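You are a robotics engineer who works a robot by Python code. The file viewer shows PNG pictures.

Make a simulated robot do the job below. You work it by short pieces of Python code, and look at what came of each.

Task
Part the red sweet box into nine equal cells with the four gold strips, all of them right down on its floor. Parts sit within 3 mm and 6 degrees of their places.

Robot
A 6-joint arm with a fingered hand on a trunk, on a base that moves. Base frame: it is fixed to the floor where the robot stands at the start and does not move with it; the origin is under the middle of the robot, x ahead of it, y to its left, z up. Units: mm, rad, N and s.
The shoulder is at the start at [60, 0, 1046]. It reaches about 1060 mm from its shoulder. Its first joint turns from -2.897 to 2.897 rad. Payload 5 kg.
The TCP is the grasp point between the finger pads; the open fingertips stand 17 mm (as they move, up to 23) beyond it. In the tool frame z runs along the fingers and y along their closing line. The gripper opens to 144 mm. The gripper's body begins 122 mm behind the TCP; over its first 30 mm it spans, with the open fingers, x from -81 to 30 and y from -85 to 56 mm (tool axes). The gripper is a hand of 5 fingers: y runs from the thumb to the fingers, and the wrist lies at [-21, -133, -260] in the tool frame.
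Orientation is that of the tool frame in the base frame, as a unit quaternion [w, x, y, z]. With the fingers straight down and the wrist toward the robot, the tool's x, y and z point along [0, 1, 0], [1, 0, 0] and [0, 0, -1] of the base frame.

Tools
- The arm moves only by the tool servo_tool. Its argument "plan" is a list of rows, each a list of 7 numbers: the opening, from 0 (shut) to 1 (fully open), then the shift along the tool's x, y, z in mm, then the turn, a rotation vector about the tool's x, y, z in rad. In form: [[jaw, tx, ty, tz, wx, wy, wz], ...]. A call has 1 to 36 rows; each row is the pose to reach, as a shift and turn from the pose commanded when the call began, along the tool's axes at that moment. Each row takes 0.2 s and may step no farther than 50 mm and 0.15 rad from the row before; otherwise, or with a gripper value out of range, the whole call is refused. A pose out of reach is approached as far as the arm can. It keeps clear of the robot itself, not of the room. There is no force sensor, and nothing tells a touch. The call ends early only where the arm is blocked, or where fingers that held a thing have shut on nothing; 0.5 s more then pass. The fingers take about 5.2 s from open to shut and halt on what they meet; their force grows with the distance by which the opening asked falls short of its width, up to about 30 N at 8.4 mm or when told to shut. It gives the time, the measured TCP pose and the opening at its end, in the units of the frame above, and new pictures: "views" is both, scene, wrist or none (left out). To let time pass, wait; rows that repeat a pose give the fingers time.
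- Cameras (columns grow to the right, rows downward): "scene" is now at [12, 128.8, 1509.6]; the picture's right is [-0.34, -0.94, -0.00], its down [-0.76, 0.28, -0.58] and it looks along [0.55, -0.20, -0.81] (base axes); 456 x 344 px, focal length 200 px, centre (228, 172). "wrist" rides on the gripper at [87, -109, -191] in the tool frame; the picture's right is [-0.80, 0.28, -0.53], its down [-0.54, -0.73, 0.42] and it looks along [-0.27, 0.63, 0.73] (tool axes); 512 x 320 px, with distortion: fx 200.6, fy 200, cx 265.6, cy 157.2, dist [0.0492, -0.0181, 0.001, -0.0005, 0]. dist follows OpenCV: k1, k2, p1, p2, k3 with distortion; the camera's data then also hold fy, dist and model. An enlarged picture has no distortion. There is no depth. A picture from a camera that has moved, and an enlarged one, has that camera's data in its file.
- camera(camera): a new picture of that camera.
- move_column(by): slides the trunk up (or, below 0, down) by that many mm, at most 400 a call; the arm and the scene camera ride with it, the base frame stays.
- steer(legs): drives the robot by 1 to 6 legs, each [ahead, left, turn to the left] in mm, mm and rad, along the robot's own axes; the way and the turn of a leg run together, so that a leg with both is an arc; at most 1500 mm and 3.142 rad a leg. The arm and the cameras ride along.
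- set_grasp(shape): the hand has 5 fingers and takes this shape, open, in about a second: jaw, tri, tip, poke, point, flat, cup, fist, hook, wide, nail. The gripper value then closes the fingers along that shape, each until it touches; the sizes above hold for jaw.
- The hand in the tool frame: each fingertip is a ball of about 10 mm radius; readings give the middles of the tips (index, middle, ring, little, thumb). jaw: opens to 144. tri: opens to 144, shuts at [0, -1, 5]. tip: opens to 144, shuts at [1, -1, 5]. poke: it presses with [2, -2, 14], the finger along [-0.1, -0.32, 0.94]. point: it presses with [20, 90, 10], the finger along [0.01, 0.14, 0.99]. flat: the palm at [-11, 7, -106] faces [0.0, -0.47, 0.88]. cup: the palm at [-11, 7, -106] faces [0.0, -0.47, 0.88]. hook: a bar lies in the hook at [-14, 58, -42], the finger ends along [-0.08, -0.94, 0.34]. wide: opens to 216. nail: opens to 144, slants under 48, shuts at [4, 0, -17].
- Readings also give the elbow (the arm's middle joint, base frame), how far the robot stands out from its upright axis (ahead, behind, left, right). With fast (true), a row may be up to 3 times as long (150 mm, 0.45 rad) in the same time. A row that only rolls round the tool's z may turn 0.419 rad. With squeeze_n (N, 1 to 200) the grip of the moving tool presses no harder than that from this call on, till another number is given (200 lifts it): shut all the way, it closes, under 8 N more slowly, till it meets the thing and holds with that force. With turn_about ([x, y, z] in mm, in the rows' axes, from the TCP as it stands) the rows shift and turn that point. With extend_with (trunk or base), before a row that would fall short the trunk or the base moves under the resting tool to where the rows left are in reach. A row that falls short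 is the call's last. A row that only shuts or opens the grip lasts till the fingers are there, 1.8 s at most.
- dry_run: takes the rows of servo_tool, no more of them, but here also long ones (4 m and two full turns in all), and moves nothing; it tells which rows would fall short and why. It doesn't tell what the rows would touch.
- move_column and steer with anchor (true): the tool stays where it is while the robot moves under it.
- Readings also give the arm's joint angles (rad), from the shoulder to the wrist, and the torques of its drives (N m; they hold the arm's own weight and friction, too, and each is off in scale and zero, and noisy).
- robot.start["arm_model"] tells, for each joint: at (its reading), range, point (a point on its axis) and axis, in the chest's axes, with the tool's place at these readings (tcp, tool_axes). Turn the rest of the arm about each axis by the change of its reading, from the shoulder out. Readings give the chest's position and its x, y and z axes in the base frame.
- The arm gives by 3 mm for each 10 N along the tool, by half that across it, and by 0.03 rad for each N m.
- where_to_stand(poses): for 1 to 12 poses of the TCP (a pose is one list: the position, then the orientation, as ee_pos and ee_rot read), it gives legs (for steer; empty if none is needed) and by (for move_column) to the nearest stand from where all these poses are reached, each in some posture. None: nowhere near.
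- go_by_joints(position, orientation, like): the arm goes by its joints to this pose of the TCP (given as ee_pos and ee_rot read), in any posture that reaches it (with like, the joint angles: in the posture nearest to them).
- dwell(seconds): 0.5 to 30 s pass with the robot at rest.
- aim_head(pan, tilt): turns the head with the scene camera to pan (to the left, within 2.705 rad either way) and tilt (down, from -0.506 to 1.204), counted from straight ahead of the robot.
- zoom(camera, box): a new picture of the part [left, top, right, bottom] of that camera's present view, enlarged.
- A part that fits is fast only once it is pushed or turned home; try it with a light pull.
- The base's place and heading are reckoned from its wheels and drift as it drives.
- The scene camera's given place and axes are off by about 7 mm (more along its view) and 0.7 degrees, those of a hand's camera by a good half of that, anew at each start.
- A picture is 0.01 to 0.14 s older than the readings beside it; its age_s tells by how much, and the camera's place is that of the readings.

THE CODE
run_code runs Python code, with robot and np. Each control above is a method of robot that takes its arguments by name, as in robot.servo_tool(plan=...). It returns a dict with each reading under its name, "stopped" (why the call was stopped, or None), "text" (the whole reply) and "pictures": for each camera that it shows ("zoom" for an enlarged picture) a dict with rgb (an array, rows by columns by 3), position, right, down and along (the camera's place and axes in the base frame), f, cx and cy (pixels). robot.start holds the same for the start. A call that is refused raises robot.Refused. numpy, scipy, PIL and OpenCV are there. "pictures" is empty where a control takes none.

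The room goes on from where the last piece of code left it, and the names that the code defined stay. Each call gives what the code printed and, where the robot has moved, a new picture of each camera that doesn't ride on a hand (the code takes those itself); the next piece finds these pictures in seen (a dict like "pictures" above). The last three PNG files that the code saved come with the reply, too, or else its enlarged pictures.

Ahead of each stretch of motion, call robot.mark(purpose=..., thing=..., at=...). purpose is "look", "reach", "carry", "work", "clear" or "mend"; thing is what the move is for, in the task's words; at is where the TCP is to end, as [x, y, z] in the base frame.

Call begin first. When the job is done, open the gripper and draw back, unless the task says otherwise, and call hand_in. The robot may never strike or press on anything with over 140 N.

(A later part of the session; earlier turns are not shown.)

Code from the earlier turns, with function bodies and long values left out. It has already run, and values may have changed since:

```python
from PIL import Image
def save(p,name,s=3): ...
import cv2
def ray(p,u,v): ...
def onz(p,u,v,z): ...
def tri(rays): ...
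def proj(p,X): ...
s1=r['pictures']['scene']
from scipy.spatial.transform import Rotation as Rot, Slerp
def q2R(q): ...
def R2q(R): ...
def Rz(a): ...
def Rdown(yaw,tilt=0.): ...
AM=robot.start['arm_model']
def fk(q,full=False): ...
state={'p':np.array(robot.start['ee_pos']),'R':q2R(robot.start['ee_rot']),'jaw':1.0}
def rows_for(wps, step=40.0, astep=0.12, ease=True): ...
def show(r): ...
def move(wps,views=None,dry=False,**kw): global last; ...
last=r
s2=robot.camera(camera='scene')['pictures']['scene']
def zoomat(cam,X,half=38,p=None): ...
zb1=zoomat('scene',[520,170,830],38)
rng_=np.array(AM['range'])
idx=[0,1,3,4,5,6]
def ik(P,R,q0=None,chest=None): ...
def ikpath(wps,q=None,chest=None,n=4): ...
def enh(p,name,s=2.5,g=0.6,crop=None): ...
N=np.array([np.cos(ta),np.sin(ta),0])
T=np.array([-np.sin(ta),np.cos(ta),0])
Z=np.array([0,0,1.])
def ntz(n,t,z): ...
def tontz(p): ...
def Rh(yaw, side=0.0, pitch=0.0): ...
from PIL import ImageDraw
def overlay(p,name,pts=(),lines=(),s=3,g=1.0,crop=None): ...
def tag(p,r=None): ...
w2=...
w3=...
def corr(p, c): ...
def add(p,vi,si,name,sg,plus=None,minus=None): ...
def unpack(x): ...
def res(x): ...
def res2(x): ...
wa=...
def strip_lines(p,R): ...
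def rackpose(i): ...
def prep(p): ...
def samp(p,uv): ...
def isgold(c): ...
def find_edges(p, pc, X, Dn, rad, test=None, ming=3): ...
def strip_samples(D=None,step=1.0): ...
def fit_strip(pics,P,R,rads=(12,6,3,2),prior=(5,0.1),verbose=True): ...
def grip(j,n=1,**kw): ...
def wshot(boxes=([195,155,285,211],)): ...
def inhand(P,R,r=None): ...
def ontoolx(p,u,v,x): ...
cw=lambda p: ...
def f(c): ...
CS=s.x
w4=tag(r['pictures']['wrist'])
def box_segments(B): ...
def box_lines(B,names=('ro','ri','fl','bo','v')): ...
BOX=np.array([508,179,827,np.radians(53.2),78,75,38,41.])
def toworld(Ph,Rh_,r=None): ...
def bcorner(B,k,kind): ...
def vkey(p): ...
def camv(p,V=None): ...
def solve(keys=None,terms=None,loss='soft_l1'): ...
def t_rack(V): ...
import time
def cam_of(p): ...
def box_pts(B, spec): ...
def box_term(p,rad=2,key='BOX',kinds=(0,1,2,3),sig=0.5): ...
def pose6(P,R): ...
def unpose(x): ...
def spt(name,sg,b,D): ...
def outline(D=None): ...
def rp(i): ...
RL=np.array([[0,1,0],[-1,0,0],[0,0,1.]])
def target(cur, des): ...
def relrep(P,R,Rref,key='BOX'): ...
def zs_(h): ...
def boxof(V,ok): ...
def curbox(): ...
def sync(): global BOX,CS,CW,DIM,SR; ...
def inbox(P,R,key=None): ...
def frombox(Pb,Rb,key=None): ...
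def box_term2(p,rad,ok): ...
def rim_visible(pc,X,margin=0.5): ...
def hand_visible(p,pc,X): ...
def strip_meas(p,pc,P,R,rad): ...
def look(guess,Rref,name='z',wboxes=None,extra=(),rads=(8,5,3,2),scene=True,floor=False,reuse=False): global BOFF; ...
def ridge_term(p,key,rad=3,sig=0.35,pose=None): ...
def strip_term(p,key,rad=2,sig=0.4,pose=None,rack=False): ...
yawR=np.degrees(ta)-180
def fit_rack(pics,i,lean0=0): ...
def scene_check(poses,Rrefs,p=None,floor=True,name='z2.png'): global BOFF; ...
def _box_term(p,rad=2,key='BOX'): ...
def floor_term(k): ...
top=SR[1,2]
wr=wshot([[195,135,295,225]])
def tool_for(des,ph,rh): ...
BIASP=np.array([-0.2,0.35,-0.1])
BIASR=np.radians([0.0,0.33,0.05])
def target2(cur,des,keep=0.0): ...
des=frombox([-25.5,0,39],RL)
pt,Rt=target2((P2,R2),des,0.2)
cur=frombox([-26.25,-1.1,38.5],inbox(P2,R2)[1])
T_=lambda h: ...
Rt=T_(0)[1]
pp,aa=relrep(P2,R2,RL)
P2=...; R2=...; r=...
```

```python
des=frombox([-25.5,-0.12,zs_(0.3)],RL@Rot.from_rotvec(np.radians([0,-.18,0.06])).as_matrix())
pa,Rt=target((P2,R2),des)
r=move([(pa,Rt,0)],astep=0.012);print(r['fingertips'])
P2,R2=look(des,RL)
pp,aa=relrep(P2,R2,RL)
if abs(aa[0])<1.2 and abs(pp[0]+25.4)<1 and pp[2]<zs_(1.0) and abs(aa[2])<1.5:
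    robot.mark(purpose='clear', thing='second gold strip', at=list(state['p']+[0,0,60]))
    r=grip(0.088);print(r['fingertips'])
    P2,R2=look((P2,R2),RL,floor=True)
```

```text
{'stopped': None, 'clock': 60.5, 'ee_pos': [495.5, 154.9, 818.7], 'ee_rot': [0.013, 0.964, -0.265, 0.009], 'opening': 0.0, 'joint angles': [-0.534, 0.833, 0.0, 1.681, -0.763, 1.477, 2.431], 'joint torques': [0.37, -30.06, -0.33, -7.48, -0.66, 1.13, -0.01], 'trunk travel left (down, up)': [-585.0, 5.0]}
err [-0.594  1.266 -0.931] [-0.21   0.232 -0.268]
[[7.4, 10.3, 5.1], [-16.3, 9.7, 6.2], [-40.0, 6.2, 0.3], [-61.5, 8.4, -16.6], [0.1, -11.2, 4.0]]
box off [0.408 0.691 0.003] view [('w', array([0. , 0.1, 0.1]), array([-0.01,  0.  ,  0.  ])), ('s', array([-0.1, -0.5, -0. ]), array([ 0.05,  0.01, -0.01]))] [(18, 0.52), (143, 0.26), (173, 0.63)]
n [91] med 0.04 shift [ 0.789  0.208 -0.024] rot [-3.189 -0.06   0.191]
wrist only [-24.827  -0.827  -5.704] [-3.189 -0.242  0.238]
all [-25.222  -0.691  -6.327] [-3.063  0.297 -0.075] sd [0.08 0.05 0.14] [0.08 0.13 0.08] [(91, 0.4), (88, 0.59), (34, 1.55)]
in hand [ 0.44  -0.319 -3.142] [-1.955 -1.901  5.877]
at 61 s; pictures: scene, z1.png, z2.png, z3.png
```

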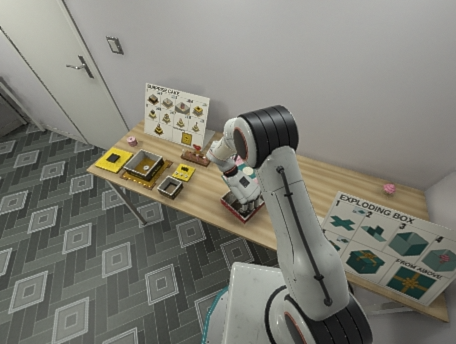

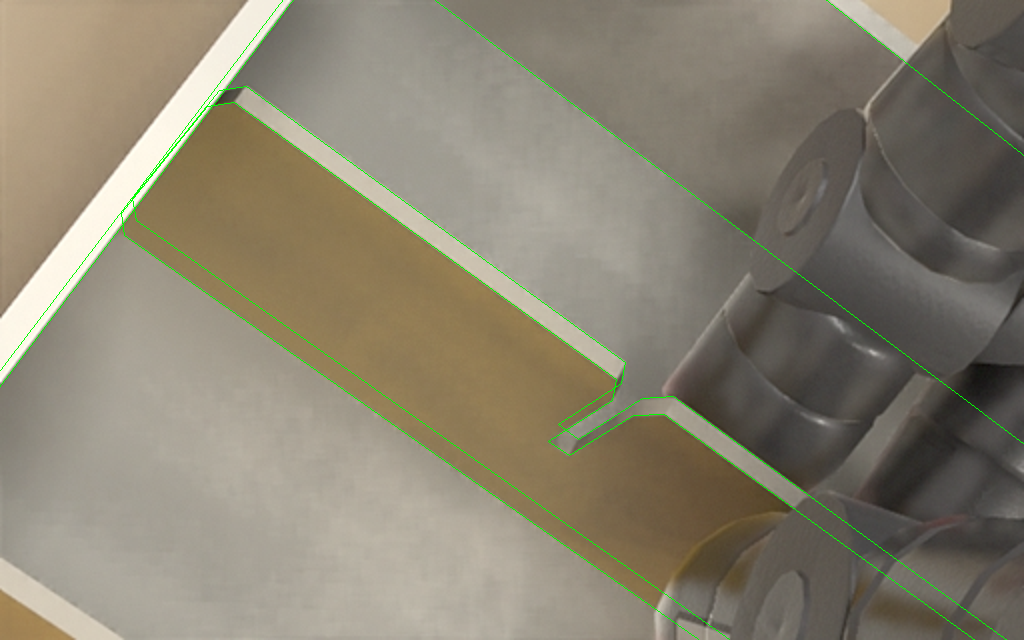

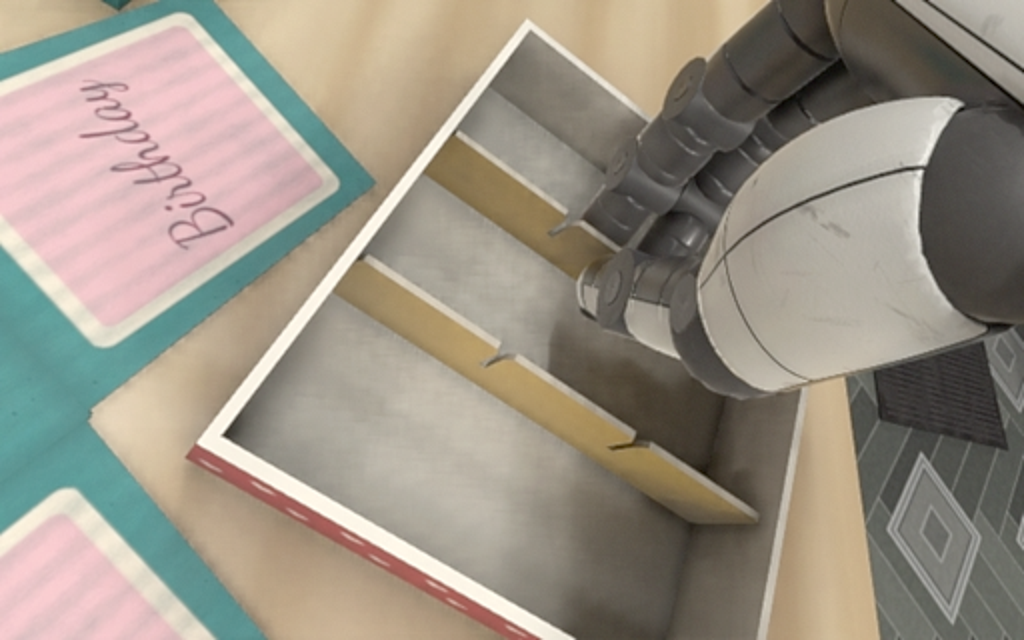

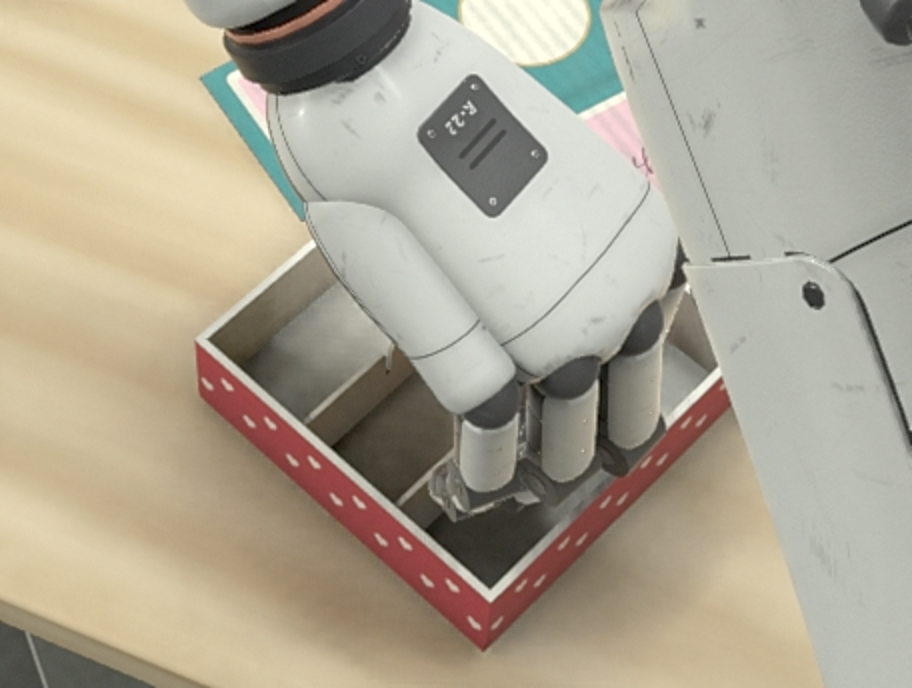

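```python
bx=Rz(BOX[3])[:,0];by=Rz(BOX[3])[:,1]
p0=state['p'].copy()
r=move([(p0+[0,0,1.8],state['R'],0,1),(p0+[0,0,2.2]+bx*0.8+by*0.3,state['R'],0,1)]);print(r['fingertips'])
P2,R2=look((P2+[0,0,1.8]+bx*0.8,R2),RL)
pp,aa=relrep(P2,R2,RL);print('foot',pp[0]+np.radians(aa[0])*36)
```

```text
{'stopped': None, 'clock': 61.3, 'ee_pos': [496.3, 154.7, 819.9], 'ee_rot': [0.013, 0.964, -0.264, 0.007], 'opening': 0.0, 'joint angles': [-0.538, 0.829, 0.0, 1.679, -0.763, 1.482, 2.428], 'joint torques': [-0.12, -30.71, -0.35, -8.18, -0.77, 1.47, 0.01], 'trunk travel left (down, up)': [-585.0, 5.0]}
err [-0.029  0.244 -1.931] [-0.151  0.454 -0.16 ]
[[7.4, 10.3, 5.1], [-16.3, 9.7, 6.2], [-40.0, 6.2, 0.3], [-61.5, 8.4, -16.6], [0.1, -11.2, 4.0]]
box off [-0.514  0.383  0.003] view [('s', array([-0. , -0.2, -0.4]), array([ 0.03,  0.02, -0.02])), ('w', array([-0.5,  0.3,  0.3]), array([-0.06, -0.08,  0.02]))] [(19, 0.45), (146, 0.31), (177, 0.45)]
n [90] med 0.04 shift [-1.218  0.189  1.297] rot [1.441 0.098 0.098]
wrist only [-23.366  -0.033  -3.236] [-1.621  0.396  0.007]
all [-24.168   0.297  -4.501] [-1.424  0.544 -0.083] sd [0.06 0.04 0.1 ] [0.07 0.11 0.07] [(91, 0.36), (91, 1.0), (36, 1.77)]
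in hand [-1.855 -0.483 -3.821] [-0.232 -1.849  6.009]
foot -25.062410086642302
at 61 s; pictures: scene, z1.png, z2.png, z3.png
```

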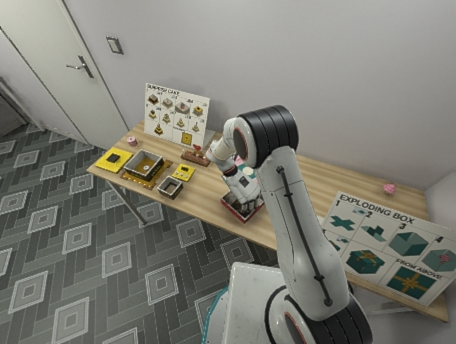

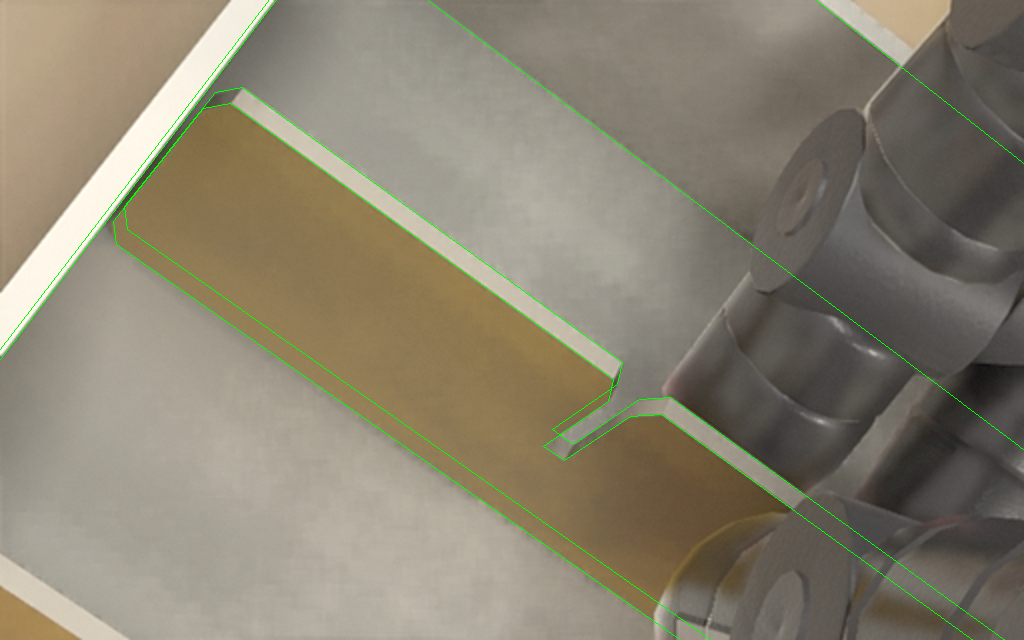

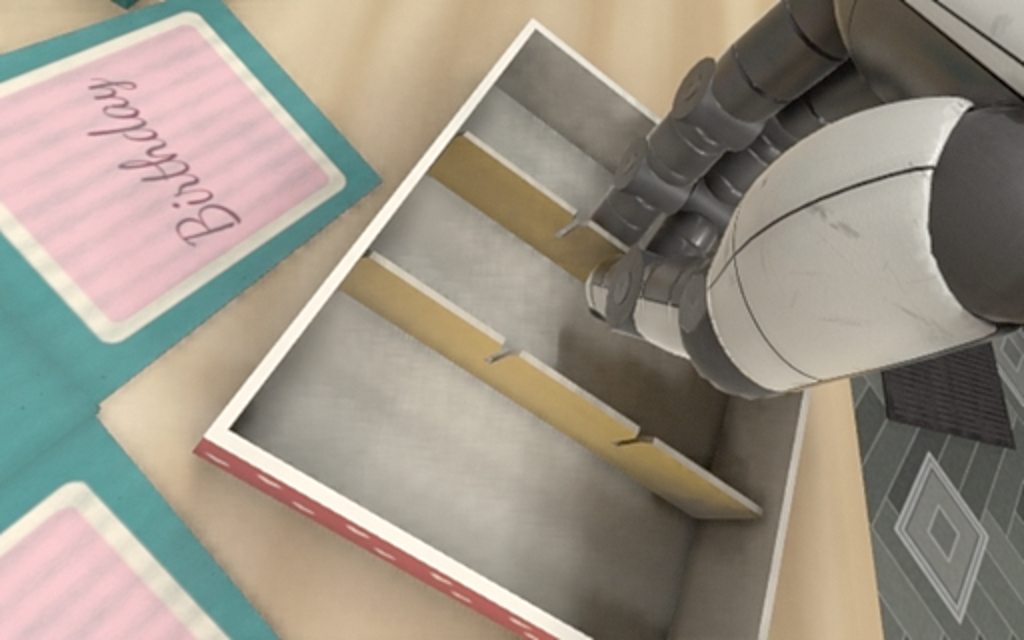

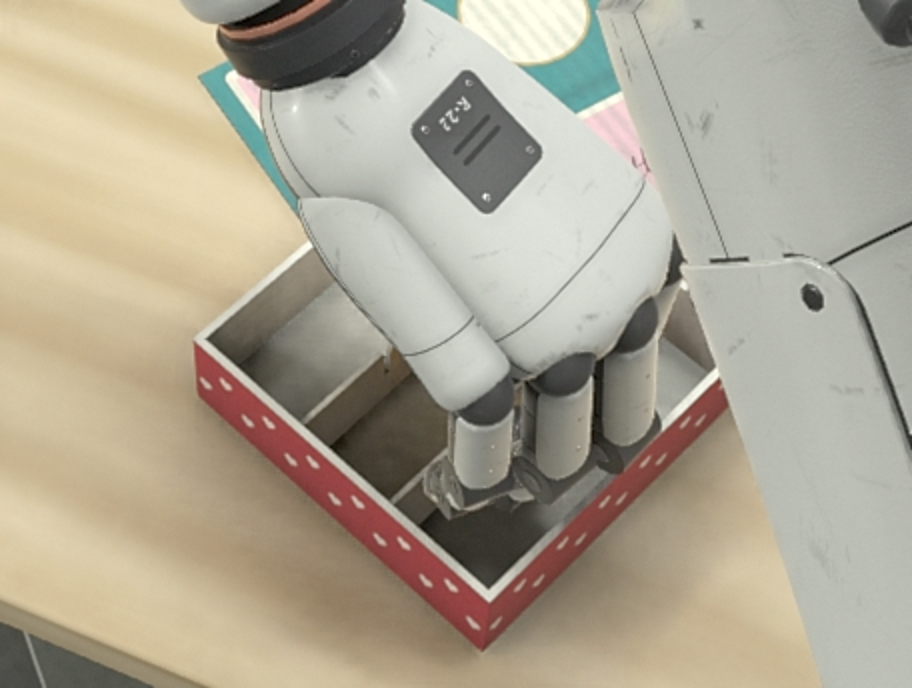

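```python
p0=state['p'].copy()
r=move([(p0+[0,0,-1.8]-bx*0.15,state['R'],0,1),(p0+[0,0,-1.9]-bx*1.0,state['R'],0,.5)])
P2,R2=look(frombox([-25.2,0.2,zs_(0)],RL),RL,floor=True)
pp,aa=relrep(P2,R2,RL);print('foot',pp[0]+np.radians(aa[0])*36)
if abs(aa[0])<1.4 and abs(pp[0]+np.radians(aa[0])*36+25.4)<1 and abs(aa[2])<1.5:
    robot.mark(purpose='clear', thing='second gold strip', at=list(state['p']+[0,0,60]))
    r=grip(0.088);print(r['fingertips'])
    P2,R2=look((P2,R2),RL,floor=True)
```

```text
{'stopped': None, 'clock': 62.6, 'ee_pos': [495.9, 154.8, 820.1], 'ee_rot': [0.014, 0.965, -0.264, 0.007], 'opening': 0.0, 'joint angles': [-0.536, 0.829, 0.0, 1.682, -0.763, 1.477, 2.431], 'joint torques': [0.43, -29.84, -0.29, -7.96, -0.8, 1.49, 0.02], 'trunk travel left (down, up)': [-585.0, 5.0]}
err [0.167 1.147 0.169] [-0.26   0.485 -0.131]
box off [-0.721  0.779  0.002] view [('w', array([ 0.1, -0.4, -0.4]), array([0.02, 0.01, 0.01])), ('s', array([-0.2, -0.1, -0.8]), array([ 0.03,  0.  , -0.01]))] [(19, 0.53), (146, 0.4), (177, 0.65)]
n [92] med 0.05 shift [-0.473  0.133  0.145] rot [-1.24   0.265  0.04 ]
wrist only [-25.262   0.258  -5.837] [-1.241  0.264  0.069]
all [-25.371   0.299  -6.014] [-1.202  0.413 -0.022] sd [0.06 0.04 0.11] [0.07 0.11 0.07] [(91, 0.33), (90, 0.78), (26, 1.92)]
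on floor [-25.285   0.296  -5.968] [-1.259  0.033  0.143] [(91, 0.39), (90, 0.79), (26, 2.11)]
in hand [-2.     0.242 -2.141] [ 0.017 -1.363  5.848]
foot -26.07591544505665
{'stopped': None, 'clock': 63.7, 'ee_pos': [496.0, 154.8, 820.1], 'ee_rot': [0.014, 0.964, -0.265, 0.008], 'opening': 10.9, 'joint angles': [-0.536, 0.829, 0.0, 1.681, -0.763, 1.478, 2.429], 'joint torques': [0.16, -30.1, -0.35, -7.93, -0.75, 1.49, 0.06], 'trunk travel left (down, up)': [-585.0, 5.0]}
err [0.267 1.147 0.169] [-0.291  0.373 -0.271]
[[8.5, 16.8, 5.7], [-16.2, 16.2, 4.7], [-39.3, 16.4, 0.3], [-60.2, 20.3, -17.7], [-0.6, -17.0, 4.0]]
box off [-0.943  0.717  0.003] view [('s', array([-0.1,  0.1, -0.4]), array([ 0.03, -0.01,  0.  ])), ('w', array([ 0.2, -0.3, -0.5]), array([ 0.02,  0.02, -0.01]))] [(17, 0.53), (138, 0.26), (171, 0.8)]
n [100] med 0.04 shift [-0.122 -0.542 -0.181] rot [ 1.118 -0.025  0.408]
wrist only [-25.649   0.286  -6.137] [-0.14   0.014  0.525]
all [-25.613   0.257  -6.083] [-0.142  0.218  0.402] sd [0.06 0.04 0.1 ] [0.07 0.11 0.07] [(100, 0.39), (98, 0.89), (51, 1.51)]
on floor [-25.527   0.233  -5.972] [-0.179  0.018  0.506] [(100, 0.39), (98, 0.89), (51, 1.55)]
in hand [-2.191  0.713 -2.135] [ 1.065 -1.396  5.331]
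at 64 s; pictures: scene, z1.png, z2.png, z3.png
```

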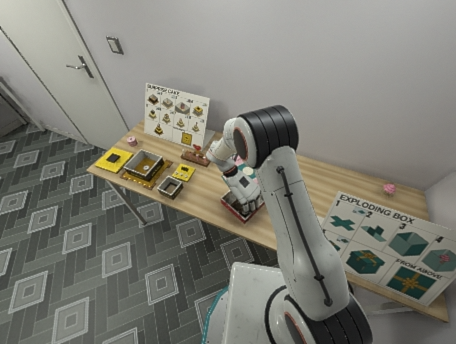

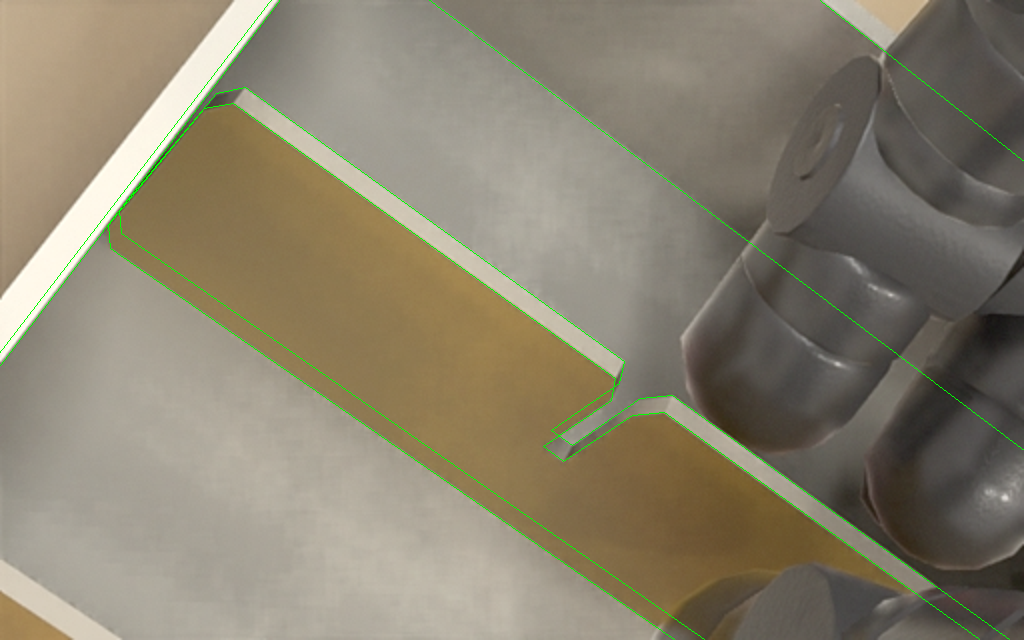

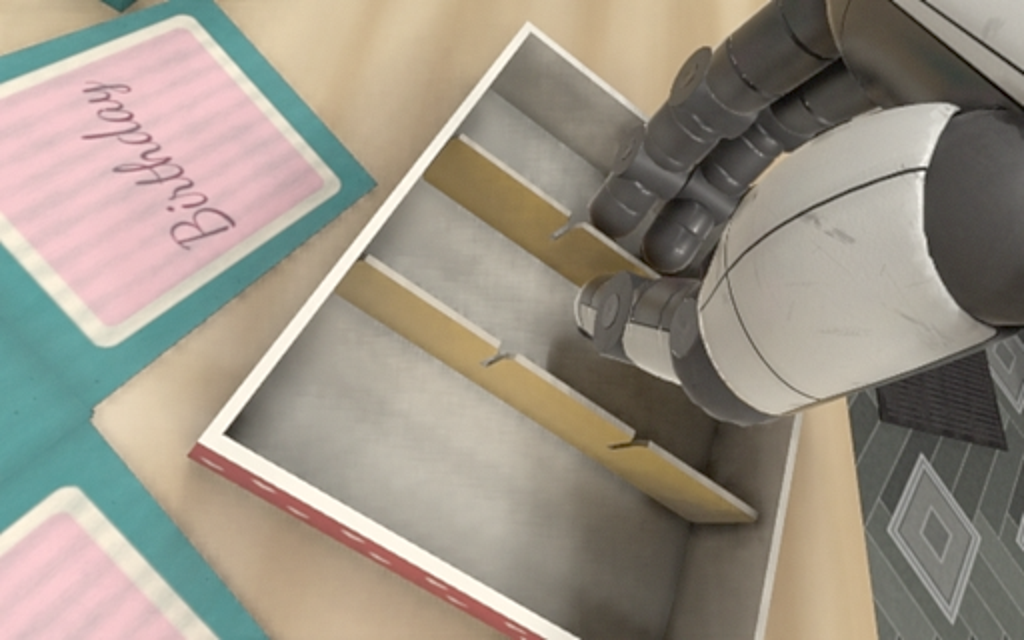

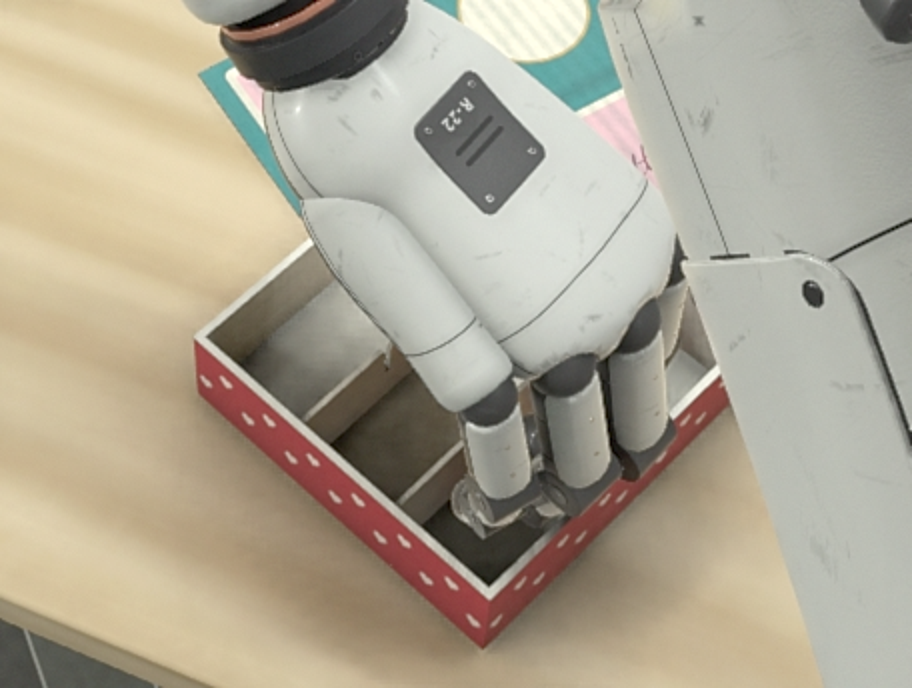

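```python
S2=(P2.copy(),R2.copy())
ZT=BOX[2]-BOX[7];print('table',ZT)
pc=corr(s1,CS)
# top view of the table from the early picture
nn,tt_=np.meshgrid(np.arange(900,250,-1.),np.arange(750,-300,-1.),indexing='ij')
X=nn[...,None]*N+tt_[...,None]*T+ZT*Z
uv=proj(pc,X.reshape(-1,3)).reshape(nn.shape+(2,))
im=Image.fromarray(np.clip(samp(s1,uv)*1.2,0,255).astype(np.uint8));d=ImageDraw.Draw(im)
for n in range(300,900,100): d.line([(0,900-n),(1050,900-n)],fill=(0,0,255));d.text((2,900-n),str(n),fill=(255,255,255))
for t in range(-200,750,100): d.line([(750-t,0),(750-t,650)],fill=(0,0,255));d.text((752-t,2),str(t),fill=(255,255,255))
im.save('z1.png')
cw4=camv(w4)
print('lid corner',tontz(tri([ray(cw4,255/2,240/2),ray(camv(zb1),762/2,137/2)])[0]),'bow',tontz(tri([ray(cw4,215/2,112/2),ray(pc,870/3,476/3)])[0]))
print('rib',tontz(onz(camv(w2),515/2,551/2,787)),tontz(tri([ray(camv(w2),724/2,565/2),ray(camv(w3),770/2,178/2)])[0]))
print('trunk corner',tri([ray(cw4,775/2,72/2),ray(corr(s2,CS),234,263)]))
```

```text
table 784.5174932156951
lid corner [609.919 224.417 807.114] bow [646.021 159.307 831.236]
rib [ 502.868 -112.738  787.   ] [ 444.89  -109.714  988.401]
trunk corner (array([ 241.794,   84.094, 1002.327]), [np.float64(115.49396356771457), np.float64(115.49396356771459)])
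at 64 s; pictures: z1.png
```

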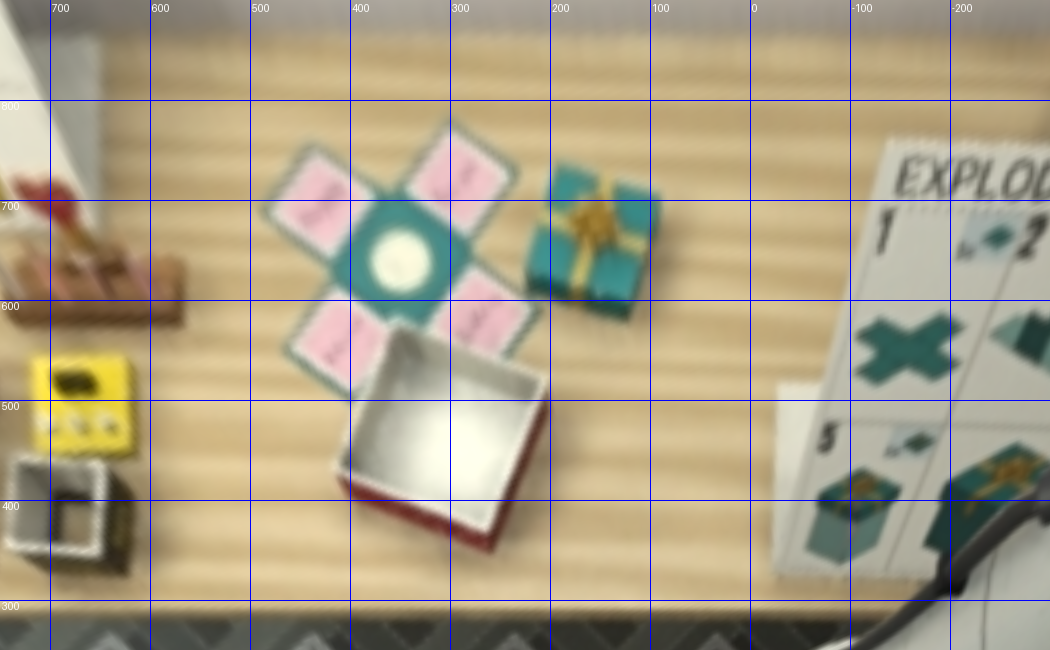

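```python
AX=np.array(AM['axis']);AX=AX/np.maximum(np.linalg.norm(AX,axis=1),1e-9)[:,None];PT=np.array(AM['point']);AT=np.array(AM['at']);TA=np.array(AM['tool_axes']).T;TC=np.array(AM['tcp']);CH=np.array([0,0,1175.5])
def fkj(q):
    R=np.eye(3);t=np.zeros(3);pts=[];ax=[]
    for i in idx:
        pts.append(R@PT[i]+t);ax.append(R@AX[i]);Ri=cv2.Rodrigues(AX[i]*(q[i]-AT[i]))[0]
        t=R@(PT[i]-Ri@PT[i])+t;R=R@Ri
    return R@TC+t+CH,R@TA,np.array(pts)+CH,np.array(ax)
def ikf(P,R,q):
    q=np.array(q,float)
    for it in range(30):
        p,r_,pts,ax=fkj(q);e=np.r_[P-p,200*cv2.Rodrigues(R@r_.T)[0].ravel()]
        if np.linalg.norm(e)<.3: break
        J=np.r_[np.cross(ax,p-pts).T,200*ax.T];d=np.linalg.solve(J.T@J+25*np.eye(6),J.T@e);q[idx]+=d*min(1,.4/abs(d).max())
    return q,np.linalg.norm(e)
def jmargin(q): return min((q[idx]-rng_[idx,0]).min(),(rng_[idx,1]-q[idx]).min())
HB=[]
for tp in ([9,16,6],[-16,16,6],[-39,17,0],[-61,20,-17]):
    tp=np.array(tp,float);dip=tp+[0,15,-20];pip=np.array([tp[0],43,min(dip[2]-22,-38)]);mcp=np.array([tp[0]*1.1+3,44,-92])
    HB+=[(*(a+(b-a)*s),11.5) for a,b in ((tp,dip),(dip,pip),(pip,mcp)) for s in (0,.5,1)]
HB+=[(0,-17,4,11.5),(0,-31,-25,13),(0,-50,-52,15),(5,-45,-80,22),(5,-40,-110,25)]
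for s in np.linspace(0,1,6):
    for x in (-60,-35,-12,10): HB.append((x,30-100*s,-105-70*s,23))
HB+=[(-21,-91,-204,52),(-21,-133,-260,66),(92,-121,-205,22),(65,-115,-205,16),(40,-108,-205,16)]
HB=np.array(HB,float)
def sdbox(P,c,h,A=None):
    d=P-np.array(c,float)
    if A is not None: d=d@A
    d=abs(d)-np.array(h,float);return np.linalg.norm(np.maximum(d,0),axis=1)+np.minimum(d.max(1),0)
NT=np.stack([N,T,Z],1);ab=np.arctan2(156,263);Ab=Rot.from_rotvec([0,ab,0]).as_matrix();Ar=Rot.from_rotvec([0,np.arctan2(-58,201),0]).as_matrix()
def clearance(q,P,R,extra=None,skip=()):
    _,_,pts,ax=fkj(q)
    X=np.r_[P+HB[:,:3]@R.T,[pts[2]+(pts[4]-pts[2])*s for s in np.linspace(0,1,9)],[pts[1]+(pts[2]-pts[1])*s for s in (.6,.8)],[pts[2]+ax[2]*s for s in (-40,40)]];rr=np.r_[HB[:,3],np.full(13,60.)]
    if extra is not None: X=np.r_[X,P+extra@R.T];rr=np.r_[rr,np.zeros(len(extra))]
    Y=X@NT
    D={'table':Y[:,2]-ZT+np.maximum(0,290-Y[:,0]),'wall':872-Y[:,0],'rwall':Y[:,1]+500,'board':sdbox(Y,[406,-239,917.5],[3,212,153],Ab),
     'rib':np.minimum(sdbox(Y,[455,-111,882],[20,3,105],Ar),sdbox(Y,[455,-368,882],[20,3,105],Ar)),'rack':sdbox(Y,[601,-184,800],[71,76,27]),'cup':sdbox(Y,[785,-342,815],[32,32,35]),
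     'lid':np.minimum(sdbox(Y,[648,160,795],[55,55,15],Rz(-.3)),sdbox(Y,[648,160,815],[25,25,22])),'box':sdbox(X,BOX[:3]-[0,0,22],[78,78,22],Rz(BOX[3])),'candle':sdbox(Y,[602,655,840],[34,90,60]),
     'left':sdbox(Y,[435,665,812],[110,55,28]),'cake':sdbox(Y,[770,860,920],[100,212,135]),'trunk':sdbox(X[:len(HB)],[0,0,900],[200,180,135])}
    o={k:float((v-rr[:len(v)]).min()) for k,v in D.items() if k not in skip};k=min(o,key=o.get);return round(o[k]),k
def track(q,wps,start=None,extra=None,skip=(),verbose=False,ast=.15):
    pp,RR=start if start else fkj(q)[:2];worst=(1e9,'');jm=9
    for w in wps:
        rv=Rot.from_matrix(RR.T@w[1]).as_rotvec();n=max(1,int(np.ceil(max(np.linalg.norm(np.array(w[0])-pp)/40,np.linalg.norm(rv)/ast))));wc=(1e9,'');wj=9;dq=0
        for k in range(1,n+1):
            P=pp+(np.array(w[0])-pp)*k/n;R=RR@Rot.from_rotvec(rv*k/n).as_matrix();q0=np.array(q);q,e=ikf(P,R,q);dq=max(dq,abs(q-q0).max())
            wj=min(wj,jmargin(q) if e<1 else -1);wc=min(wc,clearance(q,P,R,extra,skip))
        pp,RR=np.array(w[0],float),w[1];worst=min(worst,wc);jm=min(jm,wj)
        if verbose: print(tontz(pp).round(),q.round(2),'jm',round(wj,2),'dq',round(dq,2),wc)
    return q,jm,worst
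qn=np.array(last['joint angles']);res_=[];t0=time.time()
spots=[(420,90),(480,90),(540,60),(540,130),(600,30),(680,20),(760,40),(780,130),(790,210),(780,370),(420,490),(500,490),(620,480),(360,130)]
for sp in spots:
    for az in range(-200,41,20):
        Pq=ntz(*sp,ZT+122)
        q,_,_=track(qn,[(Pq,Rh(a)) for a in np.linspace(-120,az,4)],ast=.5)
        qa,ja,ca=track(q,[(Pq,Rh(az,-62))],skip=('table',),ast=.3)
        qb,jb,cb=track(q,[(Pq-[0,0,10],Rh(az,35)),(Pq-[0,0,44],Rh(az,70))],skip=('table',),ast=.3)
        if min(ja,jb)>0.05 and min(ca,cb)[0]>15: print(sp,az,round(ja,2),round(jb,2),ca,cb,qa[4:].round(1),qb[4:].round(1))
print(time.time()-t0)
```

```text
(500, 490) 40 0.66 0.57 (61, 'candle') (42, 'lid') [-2.1  1.2  1. ] [-1.2 -1.5  2.4]
(620, 480) 0 0.55 0.82 (20, 'candle') (51, 'lid') [-1.7  1.8  0.2] [-0.6 -1.2  2. ]
(620, 480) 20 0.97 0.78 (17, 'candle') (30, 'lid') [-1.8  1.3  0.6] [ 1.3  1.3 -1.5]
(620, 480) 40 0.68 0.4 (19, 'candle') (48, 'candle') [-2.2  1.   1. ] [ 0.8  1.7 -1.2]
5.6230480670928955
at 64 s; pictures: none, as the robot has not moved
```

```python
def iks(P,R):
    out=[]
    az=-np.arctan2(P[1],P[0]-60)
    for w in [(a,b,c) for a in (-1.5,1.5) for b in (-1.3,1.3) for c in (-1.5,1.5)]:
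        q,e=ikf(P,R,[az,.8,0,1.6,*w]);q=(q+np.pi)%(2*np.pi)-np.pi
        if e<1 and q[3]>0 and not any(abs(q-o).max()<.05 for o in out): out.append(q)
    return out
def sweep(sp,az,th1=-62,th2=70,pr=True):
    Pq=ntz(*sp,ZT+122);o=[]
    for q in iks(Pq,Rh(az,th1)):
        qb,jb,cb=track(q,[(Pq,Rh(az,th1)),(Pq,Rh(az,0)),(Pq-[0,0,10],Rh(az,35)),(Pq-[0,0,44],Rh(az,th2))],skip=('table',),ast=.2)
        o.append((round(float(jb),2),cb,q,qb))
    return o
for sp in [(480,90),(540,130),(680,20),(770,130),(780,220),(775,370),(500,490),(620,470)]:
    for az in (-215,-195,-175,-150,-120,-90,-60,-35,-15,10,35):
        o=sweep(sp,az)
        if o:
            b=max(o,key=lambda x:x[0])
            if b[0]>-0.3 and b[1][0]>-40: print(sp,az,b[0],b[1],b[2][3:].round(1),b[3][3:].round(1))
```

```text
(480, 90) -195 0.17 (-7, 'box') [ 1.6 -1.9 -2.1 -0.2] [ 1.1 -2.5 -2.5  2.1]
(480, 90) -175 -0.14 (0, 'box') [ 1.4 -1.9 -2.4 -0.1] [ 1.4 -3.  -2.2  1.8]
(480, 90) -35 -0.12 (-32, 'trunk') [ 1.9  2.6 -1.6 -1.2] [ 2.4 -0.5 -1.7  1.6]
(480, 90) 35 -0.19 (-33, 'board') [ 2.7  1.  -1.5 -0.7] [ 1.5 -1.6 -1.9  2.4]
(540, 130) -175 -0.03 (-9, 'box') [ 1.1 -1.6 -2.7  0.2] [ 1.1 -2.8 -2.4  1.9]
(540, 130) -60 -0.19 (5, 'trunk') [ 1.3  3.1 -2.1 -1.1] [ 2.5  0.7 -2.   2.1]
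(540, 130) 35 0.0 (-10, 'lid') [ 2.6  1.  -1.4 -0.9] [ 1.3 -1.5 -1.9  2.5]
(680, 20) 10 0.32 (-19, 'board') [ 2.1  1.2 -1.1 -1.2] [ 1.  -1.3 -1.8  2.7]
(770, 130) -35 0.31 (-36, 'board') [ 0.3 -1.8  1.9  0. ] [ 1.7 -0.5 -1.2  1.9]
(770, 130) -15 0.84 (-4, 'board') [ 1.2 -1.8  1.4  0.6] [ 1.4  1.4  1.3 -1.6]
(770, 130) 10 0.45 (-36, 'board') [ 1.7 -2.2  1.   1. ] [ 0.5  0.8  1.7 -1.3]
(780, 220) -15 0.74 (3, 'board') [ 0.8 -1.7  1.6  0.3] [ 1.4  1.6  1.2 -1.6]
(780, 220) 10 0.49 (-22, 'board') [ 1.4 -2.   1.1  0.8] [ 0.6  0.9  1.6 -1.3]
(775, 370) 10 0.52 (-4, 'wall') [ 0.9 -1.8  1.3  0.5] [ 0.7  1.2  1.3 -1.2]
(500, 490) -15 -0.1 (-4, 'box') [ 0.2  3.  -2.4 -1.5] [ 2.1  0.1 -1.5  1.8]
(500, 490) 10 0.56 (2, 'box') [ 1.2 -1.7  1.6  0.6] [ 1.8 -0.6 -1.4  2. ]
(500, 490) 35 0.68 (39, 'lid') [ 1.7  1.8 -1.2 -1.5] [ 1.4  1.1  1.5 -1.7]
(620, 470) 10 0.87 (22, 'candle') [ 1.  -1.8  1.5  0.5] [ 1.5  1.6  1.3 -1.7]
(620, 470) 35 0.57 (23, 'candle') [ 1.6 -2.1  1.1  0.9] [ 0.8  0.9  1.6 -1.4]
at 64 s; pictures: none, as the robot has not moved
```

```python
def sweep2(sp,az,th1=-62,th2=65,qs=None):
    Pq=ntz(*sp,ZT+122);o=[]
    for q in (qs if qs is not None else iks(Pq,Rh(az,th1))):
        jm=9;cl=(1e9,'');m6=9;q0=None
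        for th in np.linspace(th1,th2,12):
            P=Pq-[0,0,44*np.clip((th-20)/(th2-20),0,1)];R=Rh(az,th);q,e=ikf(P,R,q)
            if q0 is None:q0=q
            jm=min(jm,jmargin(q) if e<1 else -1);m6=min(m6,abs(q[5]))
            if jm<0: break
            cl=min(cl,clearance(q,P,R,skip=('table',)))
        o.append((round(float(jm),2),cl,round(float(m6),2),q0,q))
    return o
t0=time.time()
for n in (340,380,420,460,500,540,580,620):
  for t in (0,30,60,90,120):
    for az in (-245,-230,-215,-200,-185):
        for b in sweep2((n,t),az,qs=[np.array([.3,.9,0,1.6,-1.9,-2.1,-.2])]):
            if b[0]>0.08 and b[1][0]>12: print((n,t),az,b[0],b[1],b[2],b[3][3:].round(1),b[4][3:].round(1))
print(time.time()-t0)
for sp in [(380,490),(440,490),(500,490),(500,520),(560,510),(620,480)]:
    for az in (-215,-195,-175,-150,-15,0,15,30,45,60,80):
        for b in sweep2(sp,az):
            if b[0]>0.08 and b[1][0]>12 and b[2]>.3: print(sp,az,b[0],b[1],b[2],b[3][3:].round(1),b[4][3:].round(1))
print('rack',[q.round(2) for q in iks(ntz(547,-137,820),Rh(-195,28))])
for az in (-216.7,-36.7,53.3): print(az,[q.round(2) for q in iks(BOX[:3],Rh(az,-25))])
```

```text
(340, 30) -230 0.19 (19, 'trunk') 1.33 [ 2.3 -2.  -1.6 -0.6] [ 1.6 -2.4 -2.1  2. ]
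(340, 60) -230 0.15 (26, 'trunk') 1.3 [ 2.4 -1.9 -1.6 -0.7] [ 1.6 -2.4 -2.1  2. ]
(340, 90) -230 0.11 (17, 'box') 1.27 [ 2.4 -1.9 -1.5 -0.7] [ 1.5 -2.3 -2.1  2.1]
(380, 60) -245 0.1 (16, 'trunk') 1.24 [ 2.4 -1.7 -1.5 -0.7] [ 1.4 -2.2 -2.3  2.2]
(540, 60) -200 0.11 (20, 'board') 1.83 [ 1.4 -1.7 -2.2 -0. ] [ 0.9 -2.3 -2.8  2.2]
(580, 90) -185 0.11 (15, 'lid') 1.97 [ 1.  -1.4 -2.7  0.4] [ 0.8 -2.6 -2.6  1.9]
1.9859554767608643
(380, 490) 80 0.2 (50, 'trunk') 0.33 [ 2.4  0.8 -1.2 -1. ] [ 0.9 -1.4 -2.   2.7]
rack [array([ 0.28,  1.03,  0.  ,  1.4 , -3.02, -1.71,  0.88]), array([ 0.28,  1.03,  0.  ,  1.4 , -0.92,  1.71,  2.97])]
-216.7 [array([-0.05,  0.74,  0.  ,  1.89, -1.96, -1.22,  0.24]), array([-0.05,  0.74,  0.  ,  1.89,  0.51,  1.22,  2.7 ])]
-36.7 [array([-0.69,  0.76,  0.  ,  1.85,  2.57, -1.19, -0.95]), array([-0.69,  0.76,  0.  ,  1.85, -1.23,  1.19,  1.54])]
53.3 [array([-0.39,  0.5 ,  0.  ,  2.45,  0.14, -0.66, -0.48]), array([-0.39,  0.5 ,  0.  ,  2.45,  2.94,  0.66,  2.32])]
at 64 s; pictures: none, as the robot has not moved
```

```python
t0=time.time();found=[]
for sp in [(340,40),(340,100),(400,60),(400,120),(470,60),(470,120),(540,60),(540,130),(600,40),(700,30),(770,60),(770,130),(770,200),(800,240),(775,370),(420,490),(500,490),(620,470)]:
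    for az in range(-195,46,15):
        for b in sweep2(sp,az,-66,55):
            if b[0]>0.05 and b[1][0]>8 and b[2]>.3 and b[3][5]>0: print(sp,az,b[0],b[1],b[2],b[3][3:].round(1),b[4][3:].round(1))
print(time.time()-t0)
for n in (547,583):
  for th in (15,20,24): 
    q,e=ikf(ntz(n,-137,820),Rh(-193,th),[0.28,1.03,0,1.4,-.92,1.71,2.9]);print(n,th,q.round(2),clearance(q,ntz(n,-137,820),Rh(-193,th),skip=('rack','table')))
```

```text
(600, 40) -195 0.09 (21, 'lid') 2.03 [ 0.9 -0.6  2.8  1.1] [ 0.7 -1.6  2.6  2.8]
7.883228302001953
547 15 [ 0.36  0.98  0.    1.42 -0.79  1.66  2.75] (7, 'rib')
547 20 [ 0.33  0.99  0.    1.43 -0.85  1.66  2.84] (6, 'rib')
547 24 [ 0.3   1.    0.    1.42 -0.89  1.67  2.91] (5, 'rib')
583 15 [ 0.36  1.06  0.    1.25 -0.84  1.77  2.68] (41, 'rib')
583 20 [ 0.32  1.07  0.    1.25 -0.89  1.78  2.76] (40, 'rib')
583 24 [ 0.3   1.09  0.    1.25 -0.93  1.78  2.82] (40, 'rib')
at 64 s; pictures: none, as the robot has not moved
```

```python
for x in (19,21): print('index PIP',ontoolx(wr[0],795/2,66/2,x),'DIP',ontoolx(wr[0],668/2,228/2,x))
ps=look.pics[-1];overlay(camv(ps),'z1.png',[ps['P']+ps['R']@b[:3] for b in HB[:36]],s=6,g=.7,crop=(1200,1000,2200,1700))
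for th1,th2 in ((-66,55),(-66,60)):
  for n in (540,560,580,600,620):
    for t in (0,20,40,60):
      for az in (-203,-195,-187,-180):
        for b in sweep2((n,t),az,th1,th2,qs=[np.array([.5,1.2,0,.9,-.6,2.8,1.1])]):
            if b[0]>0.06 and b[1][0]>15: print(th2,(n,t),az,b[0],b[1],b[2],b[3][3:].round(2),b[4][3:].round(2))
```

```text
index PIP [ 19.     50.407 -41.729] DIP [ 19.     30.053 -15.817]
index PIP [ 21.     46.02  -45.816] DIP [ 21.     26.238 -20.633]
55 (600, 40) -195 0.09 (21, 'lid') 2.03 [ 0.92 -0.59  2.77  1.14] [ 0.73 -1.55  2.64  2.79]
at 64 s; pictures: z1.png
```

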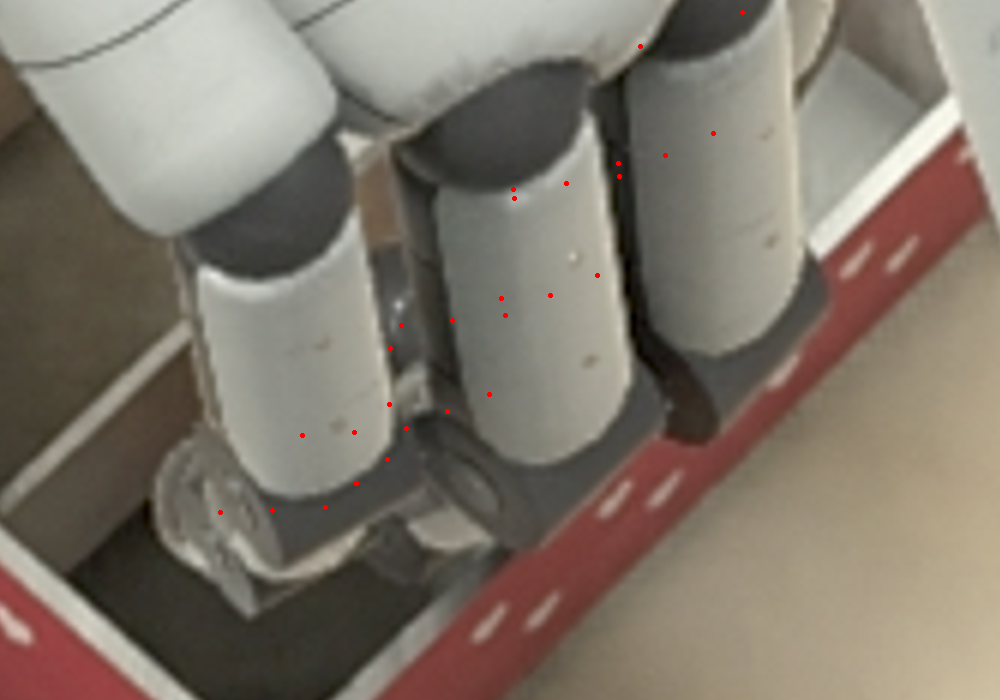

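```python
for n,(u,v),xs in [('ring PIP disc',(465,490),(-47,-49,-51)),('mid PIP disc',(662,375),(-24,-26,-28)),('little PIP disc',(235,500),(-69,-71,-73)),('ring MCP',(510,100),(-37,-39)),('mid MCP',(740,-10),(-12,-14)),('little MCP',(275,180),(-61,-63)),('ring DIP',(385,535),(-47,-49))]:
    print(n,[ontoolx(ps,(1200+u)/6,(1000+v)/6,x).round(1) for x in xs])
print(ps['tips'])
# rib edge
for p,uv in [(wa,(859,114)),(wa,(757,202)),(w2,(724,565)),(w2,(620,560)),(w2,(515,551))]:
    o,d=ray(camv(p),uv[0]/2,uv[1]/2);o,d=tontz(o),tontz(d)
    print([ (o+d*(t-o[1])/d[1]).round(1) for t in (-109,-112)] if p is wa else [(o+d*(z-o[2])/d[2]).round(1) for z in (787,900,988)])
print(tontz(tri([ray(camv(wa),859/2,114/2),ray(camv(w2),724/2,565/2),ray(camv(w3),772/2,177/2)])[0]))
```

```text
ring PIP disc [array([-47. ,  45.6, -32.6]), array([-49. ,  46.8, -37.2]), array([-51. ,  47.9, -41.7])]
mid PIP disc [array([-24. ,  57.7, -41.6]), array([-26. ,  58.7, -45.8]), array([-28. ,  59.7, -49.9])]
little PIP disc [array([-69. ,  27.3, -41.9]), array([-71. ,  28.7, -46.7]), array([-73. ,  30. , -51.5])]
ring MCP [array([ -37. ,   40.4, -106.6]), array([ -39. ,   41.5, -110.6])]
mid MCP [array([ -12. ,   54.2, -111.8]), array([ -14. ,   55.2, -115.5])]
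little MCP [array([ -61. ,   25.2, -105.4]), array([ -63. ,   26.5, -109.6])]
ring DIP [array([-47. ,  35.1,  -7.6]), array([-49. ,  36.3, -12.3])]
[[  8.5  16.8   5.7]
 [-16.2  16.2   4.7]
 [-39.3  16.4   0.3]
 [-60.2  20.3 -17.7]
 [ -0.6 -17.    4. ]]
[array([ 441.8, -109. ,  988.2]), array([ 447.5, -112. ,  988.6])]
[array([ 465.8, -109. ,  918.7]), array([ 471.1, -112. ,  920.4])]
[array([ 162.8, -123.1,  787. ]), array([ 321.2, -115.5,  900. ]), array([ 444.5, -109.7,  988. ])]
[array([ 357.2, -114.7,  787. ]), array([ 463.3, -109.4,  900. ]), array([ 546. , -105.3,  988. ])]
[array([ 502.9, -112.7,  787. ]), array([ 569.8, -108. ,  900. ]), array([ 622. , -104.3,  988. ])]
[ 444.796 -109.859  988.879]
at 64 s; pictures: none, as the robot has not moved
```

```python
F_=[([9,16.5,6],[9,28.5,-18],[9,48,-44],[11,52,-108]),([-16,16.5,6],[-16,41,-11],[-15.5,58.5,-45],[-13,55,-112]),([-39,17,0],[-38,36,-10],[-38.5,47,-37],[-38,41,-108]),([-60,20,-18],[-60,28,-30],[-60.5,29,-47],[-62,26,-107])]
HB=[]
for f_ in F_:
    f_=np.array(f_,float)
    HB+=[(*(f_[k]+(f_[k+1]-f_[k])*s),10 if (k==0 and s==0) else 11.5 if s==0 else 10) for k in range(3) for s in (0,.33,.66)]+[(*f_[3],14)]
HB+=[(0,-17,4,11.5),(0,-31,-25,13),(0,-50,-52,15),(5,-45,-80,22),(5,-40,-110,25)]
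for s in np.linspace(0,1,6):
    for x in (-60,-35,-12,10): HB.append((x,(30 if x>-50 else 10)-(100 if x>-50 else 80)*s,-122-55*s,23))
HB+=[(-21,-91,-204,52),(-21,-133,-260,66),(92,-121,-205,22),(65,-115,-205,16),(40,-108,-205,16)]
HB=np.array(HB,float)
for a in (-47,-54,-57):
  for pit in (0,10,-10):
    P=ntz(550.3,-184-a,top-5);R=Rh(yawR+1,22,pit);q,e=ikf(P,R,[0.28,1.03,0,1.4,-.92,1.71,2.9])
    print(a,pit,q.round(2),clearance(q,P,R,skip=('rack','table')),tontz(R[:,2]).round(2))
R=Rh(yawR+1,22,-10);P=ntz(550.3,-130,top-5)
print(np.array([tontz(P+R@np.array(t))-[547.3,-184,top] for t in [f[0] for f in F_]+[[0,-17,4],[0,-24,-10],[0,-31,-25]]]))
```

```text
-47 0 [ 0.32  1.01  0.    1.4  -0.87  1.69  2.87] (-4, 'rib') [ 0.01 -0.37 -0.93]
-47 10 [ 0.32  0.88  0.    1.6  -0.77  1.39  3.06] (-10, 'rib') [ 0.17 -0.37 -0.91]
-47 -10 [ 0.31  1.15  0.    1.18 -1.02  2.02  2.64] (6, 'rib') [-0.15 -0.38 -0.91]
-54 0 [ 0.31  1.    0.    1.4  -0.86  1.69  2.87] (0, 'rib') [ 0.01 -0.37 -0.93]
-54 10 [ 0.31  0.88  0.    1.6  -0.76  1.4   3.07] (-4, 'rib') [ 0.17 -0.37 -0.91]
-54 -10 [ 0.3   1.15  0.    1.18 -1.02  2.02  2.64] (8, 'rib') [-0.15 -0.38 -0.91]
-57 0 [ 0.3   1.    0.    1.4  -0.86  1.69  2.88] (2, 'rib') [ 0.01 -0.37 -0.93]
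-57 10 [ 0.31  0.88  0.    1.6  -0.76  1.4   3.07] (-2, 'rib') [ 0.17 -0.37 -0.91]
-57 -10 [ 0.3   1.15  0.    1.18 -1.02  2.02  2.64] (8, 'rib') [-0.15 -0.38 -0.91]
[[-13.443  43.119  -4.293]
 [-15.473  66.267 -13.516]
 [-16.907  89.818 -16.436]
 [-18.786 116.003  -7.226]
 [ 19.121  52.783 -11.604]
 [ 28.176  58.186  -0.037]
 [ 37.385  63.967  12.444]]
at 64 s; pictures: none, as the robot has not moved
```

```python
def sweep3(sp,az,th1=-68,th2=55,pit=0,h1=130,q=None,verbose=False):
    q=np.array([.5,1.2,0,.9,-.6,2.8,1.1]) if q is None else q
    jm=9;cl=(1e9,'')
    for th in np.linspace(th1,th2,14):
        P=ntz(*sp,ZT+h1-(h1-80)*np.clip((th-0)/(th2-0),0,1));R=Rh(az,th,pit);q,e=ikf(P,R,q)
        jm=min(jm,jmargin(q) if e<1 else -1)
        c=clearance(q,P,R,skip=('table',));cl=min(cl,c)
        if verbose: print(round(th),q.round(2),c)
        if jm<0 and not verbose: break
    return round(float(jm),2),cl
out=[]
for n in (520,540,560,580,600):
    for t in (10,30,50,70,90):
      for az in (-203,-195,-187,-180,-172):
        for th2 in (50,55,60):
            b=sweep3((n,t),az,-68,th2,0)
            if b[0]>0.04 and b[1][0]>12: out.append((th2,(n,t),az,b))
for o in sorted(out): print(o)
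```

```text
(50, (580, 90), -195, (0.05, (21, 'lid')))
(50, (600, 10), -203, (0.12, (39, 'lid')))
(50, (600, 30), -203, (0.1, (27, 'lid')))
(50, (600, 50), -195, (0.05, (19, 'lid')))
(55, (580, 90), -195, (0.05, (18, 'lid')))
(55, (600, 50), -195, (0.05, (16, 'lid')))
at 64 s; pictures: none, as the robot has not moved
```

```python
out=[]
for n in (560,580,600,620,640):
    for t in (-10,10,30,50,70):
      for az in (-200,-195,-190,-185,-178):
        for th2 in (55,60):
            b=sweep3((n,t),az,-60,th2,0)
            if b[0]>0.05 and b[1][0]>15: out.append((th2,(n,t),az,b))
for o in sorted(out): print(o)
sweep3((595,30),-192,-60,55,verbose=True)
P=ntz(549.3,-128,top-5.7);R=Rh(yawR+1,30,-6);q,e=ikf(P,R,[0.28,1.03,0,1.4,-.92,1.71,2.9]);print(q,clearance(q,P,R,skip=('rack','table')),clearance(q,P,R,skip=('rack','rib')))
```

```text
(55, (600, -10), -200, (0.11, (31, 'lid')))
(55, (600, 10), -200, (0.11, (30, 'lid')))
(55, (600, 10), -195, (0.08, (34, 'lid')))
(55, (600, 30), -195, (0.1, (27, 'lid')))
(55, (600, 50), -195, (0.12, (16, 'lid')))
(55, (600, 50), -190, (0.07, (20, 'lid')))
(60, (600, 10), -195, (0.09, (22, 'lid')))
(60, (600, 30), -195, (0.09, (22, 'lid')))
(60, (600, 50), -190, (0.09, (18, 'lid')))
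-60 [ 0.54  1.22  0.    0.94 -0.64  2.73  1.21] (67, 'wall')
-51 [ 0.51  1.14  0.    1.02 -0.52  2.5   1.48] (62, 'board')
-42 [ 0.46  1.06  0.    1.09 -0.48  2.35  1.69] (56, 'board')
-33 [ 0.42  1.    0.    1.15 -0.47  2.23  1.88] (51, 'board')
-25 [ 0.36  0.95  0.    1.19 -0.5   2.14  2.05] (50, 'board')
-16 [ 0.31  0.92  0.    1.21 -0.54  2.07  2.21] (54, 'board')
-7 [ 0.25  0.91  0.    1.23 -0.61  2.04  2.36] (57, 'board')
2 [ 0.19  0.91  0.    1.23 -0.68  2.02  2.51] (64, 'board')
11 [ 0.13  0.94  0.    1.22 -0.77  2.02  2.64] (77, 'board')
20 [ 0.07  0.99  0.    1.19 -0.87  2.04  2.76] (78, 'lid')
28 [ 0.02  1.05  0.    1.14 -0.98  2.09  2.86] (64, 'lid')
37 [-0.02  1.13  0.    1.08 -1.1   2.18  2.93] (51, 'lid')
46 [-0.06  1.23  0.    1.   -1.25  2.29  2.96] (42, 'lid')
55 [-0.09  1.35  0.    0.88 -1.44  2.45  2.93] (31, 'lid')
[ 0.252  1.121  0.     1.272 -1.028  1.905  2.86 ] (4, 'rib') (8, 'table')
at 64 s; pictures: none, as the robot has not moved
```

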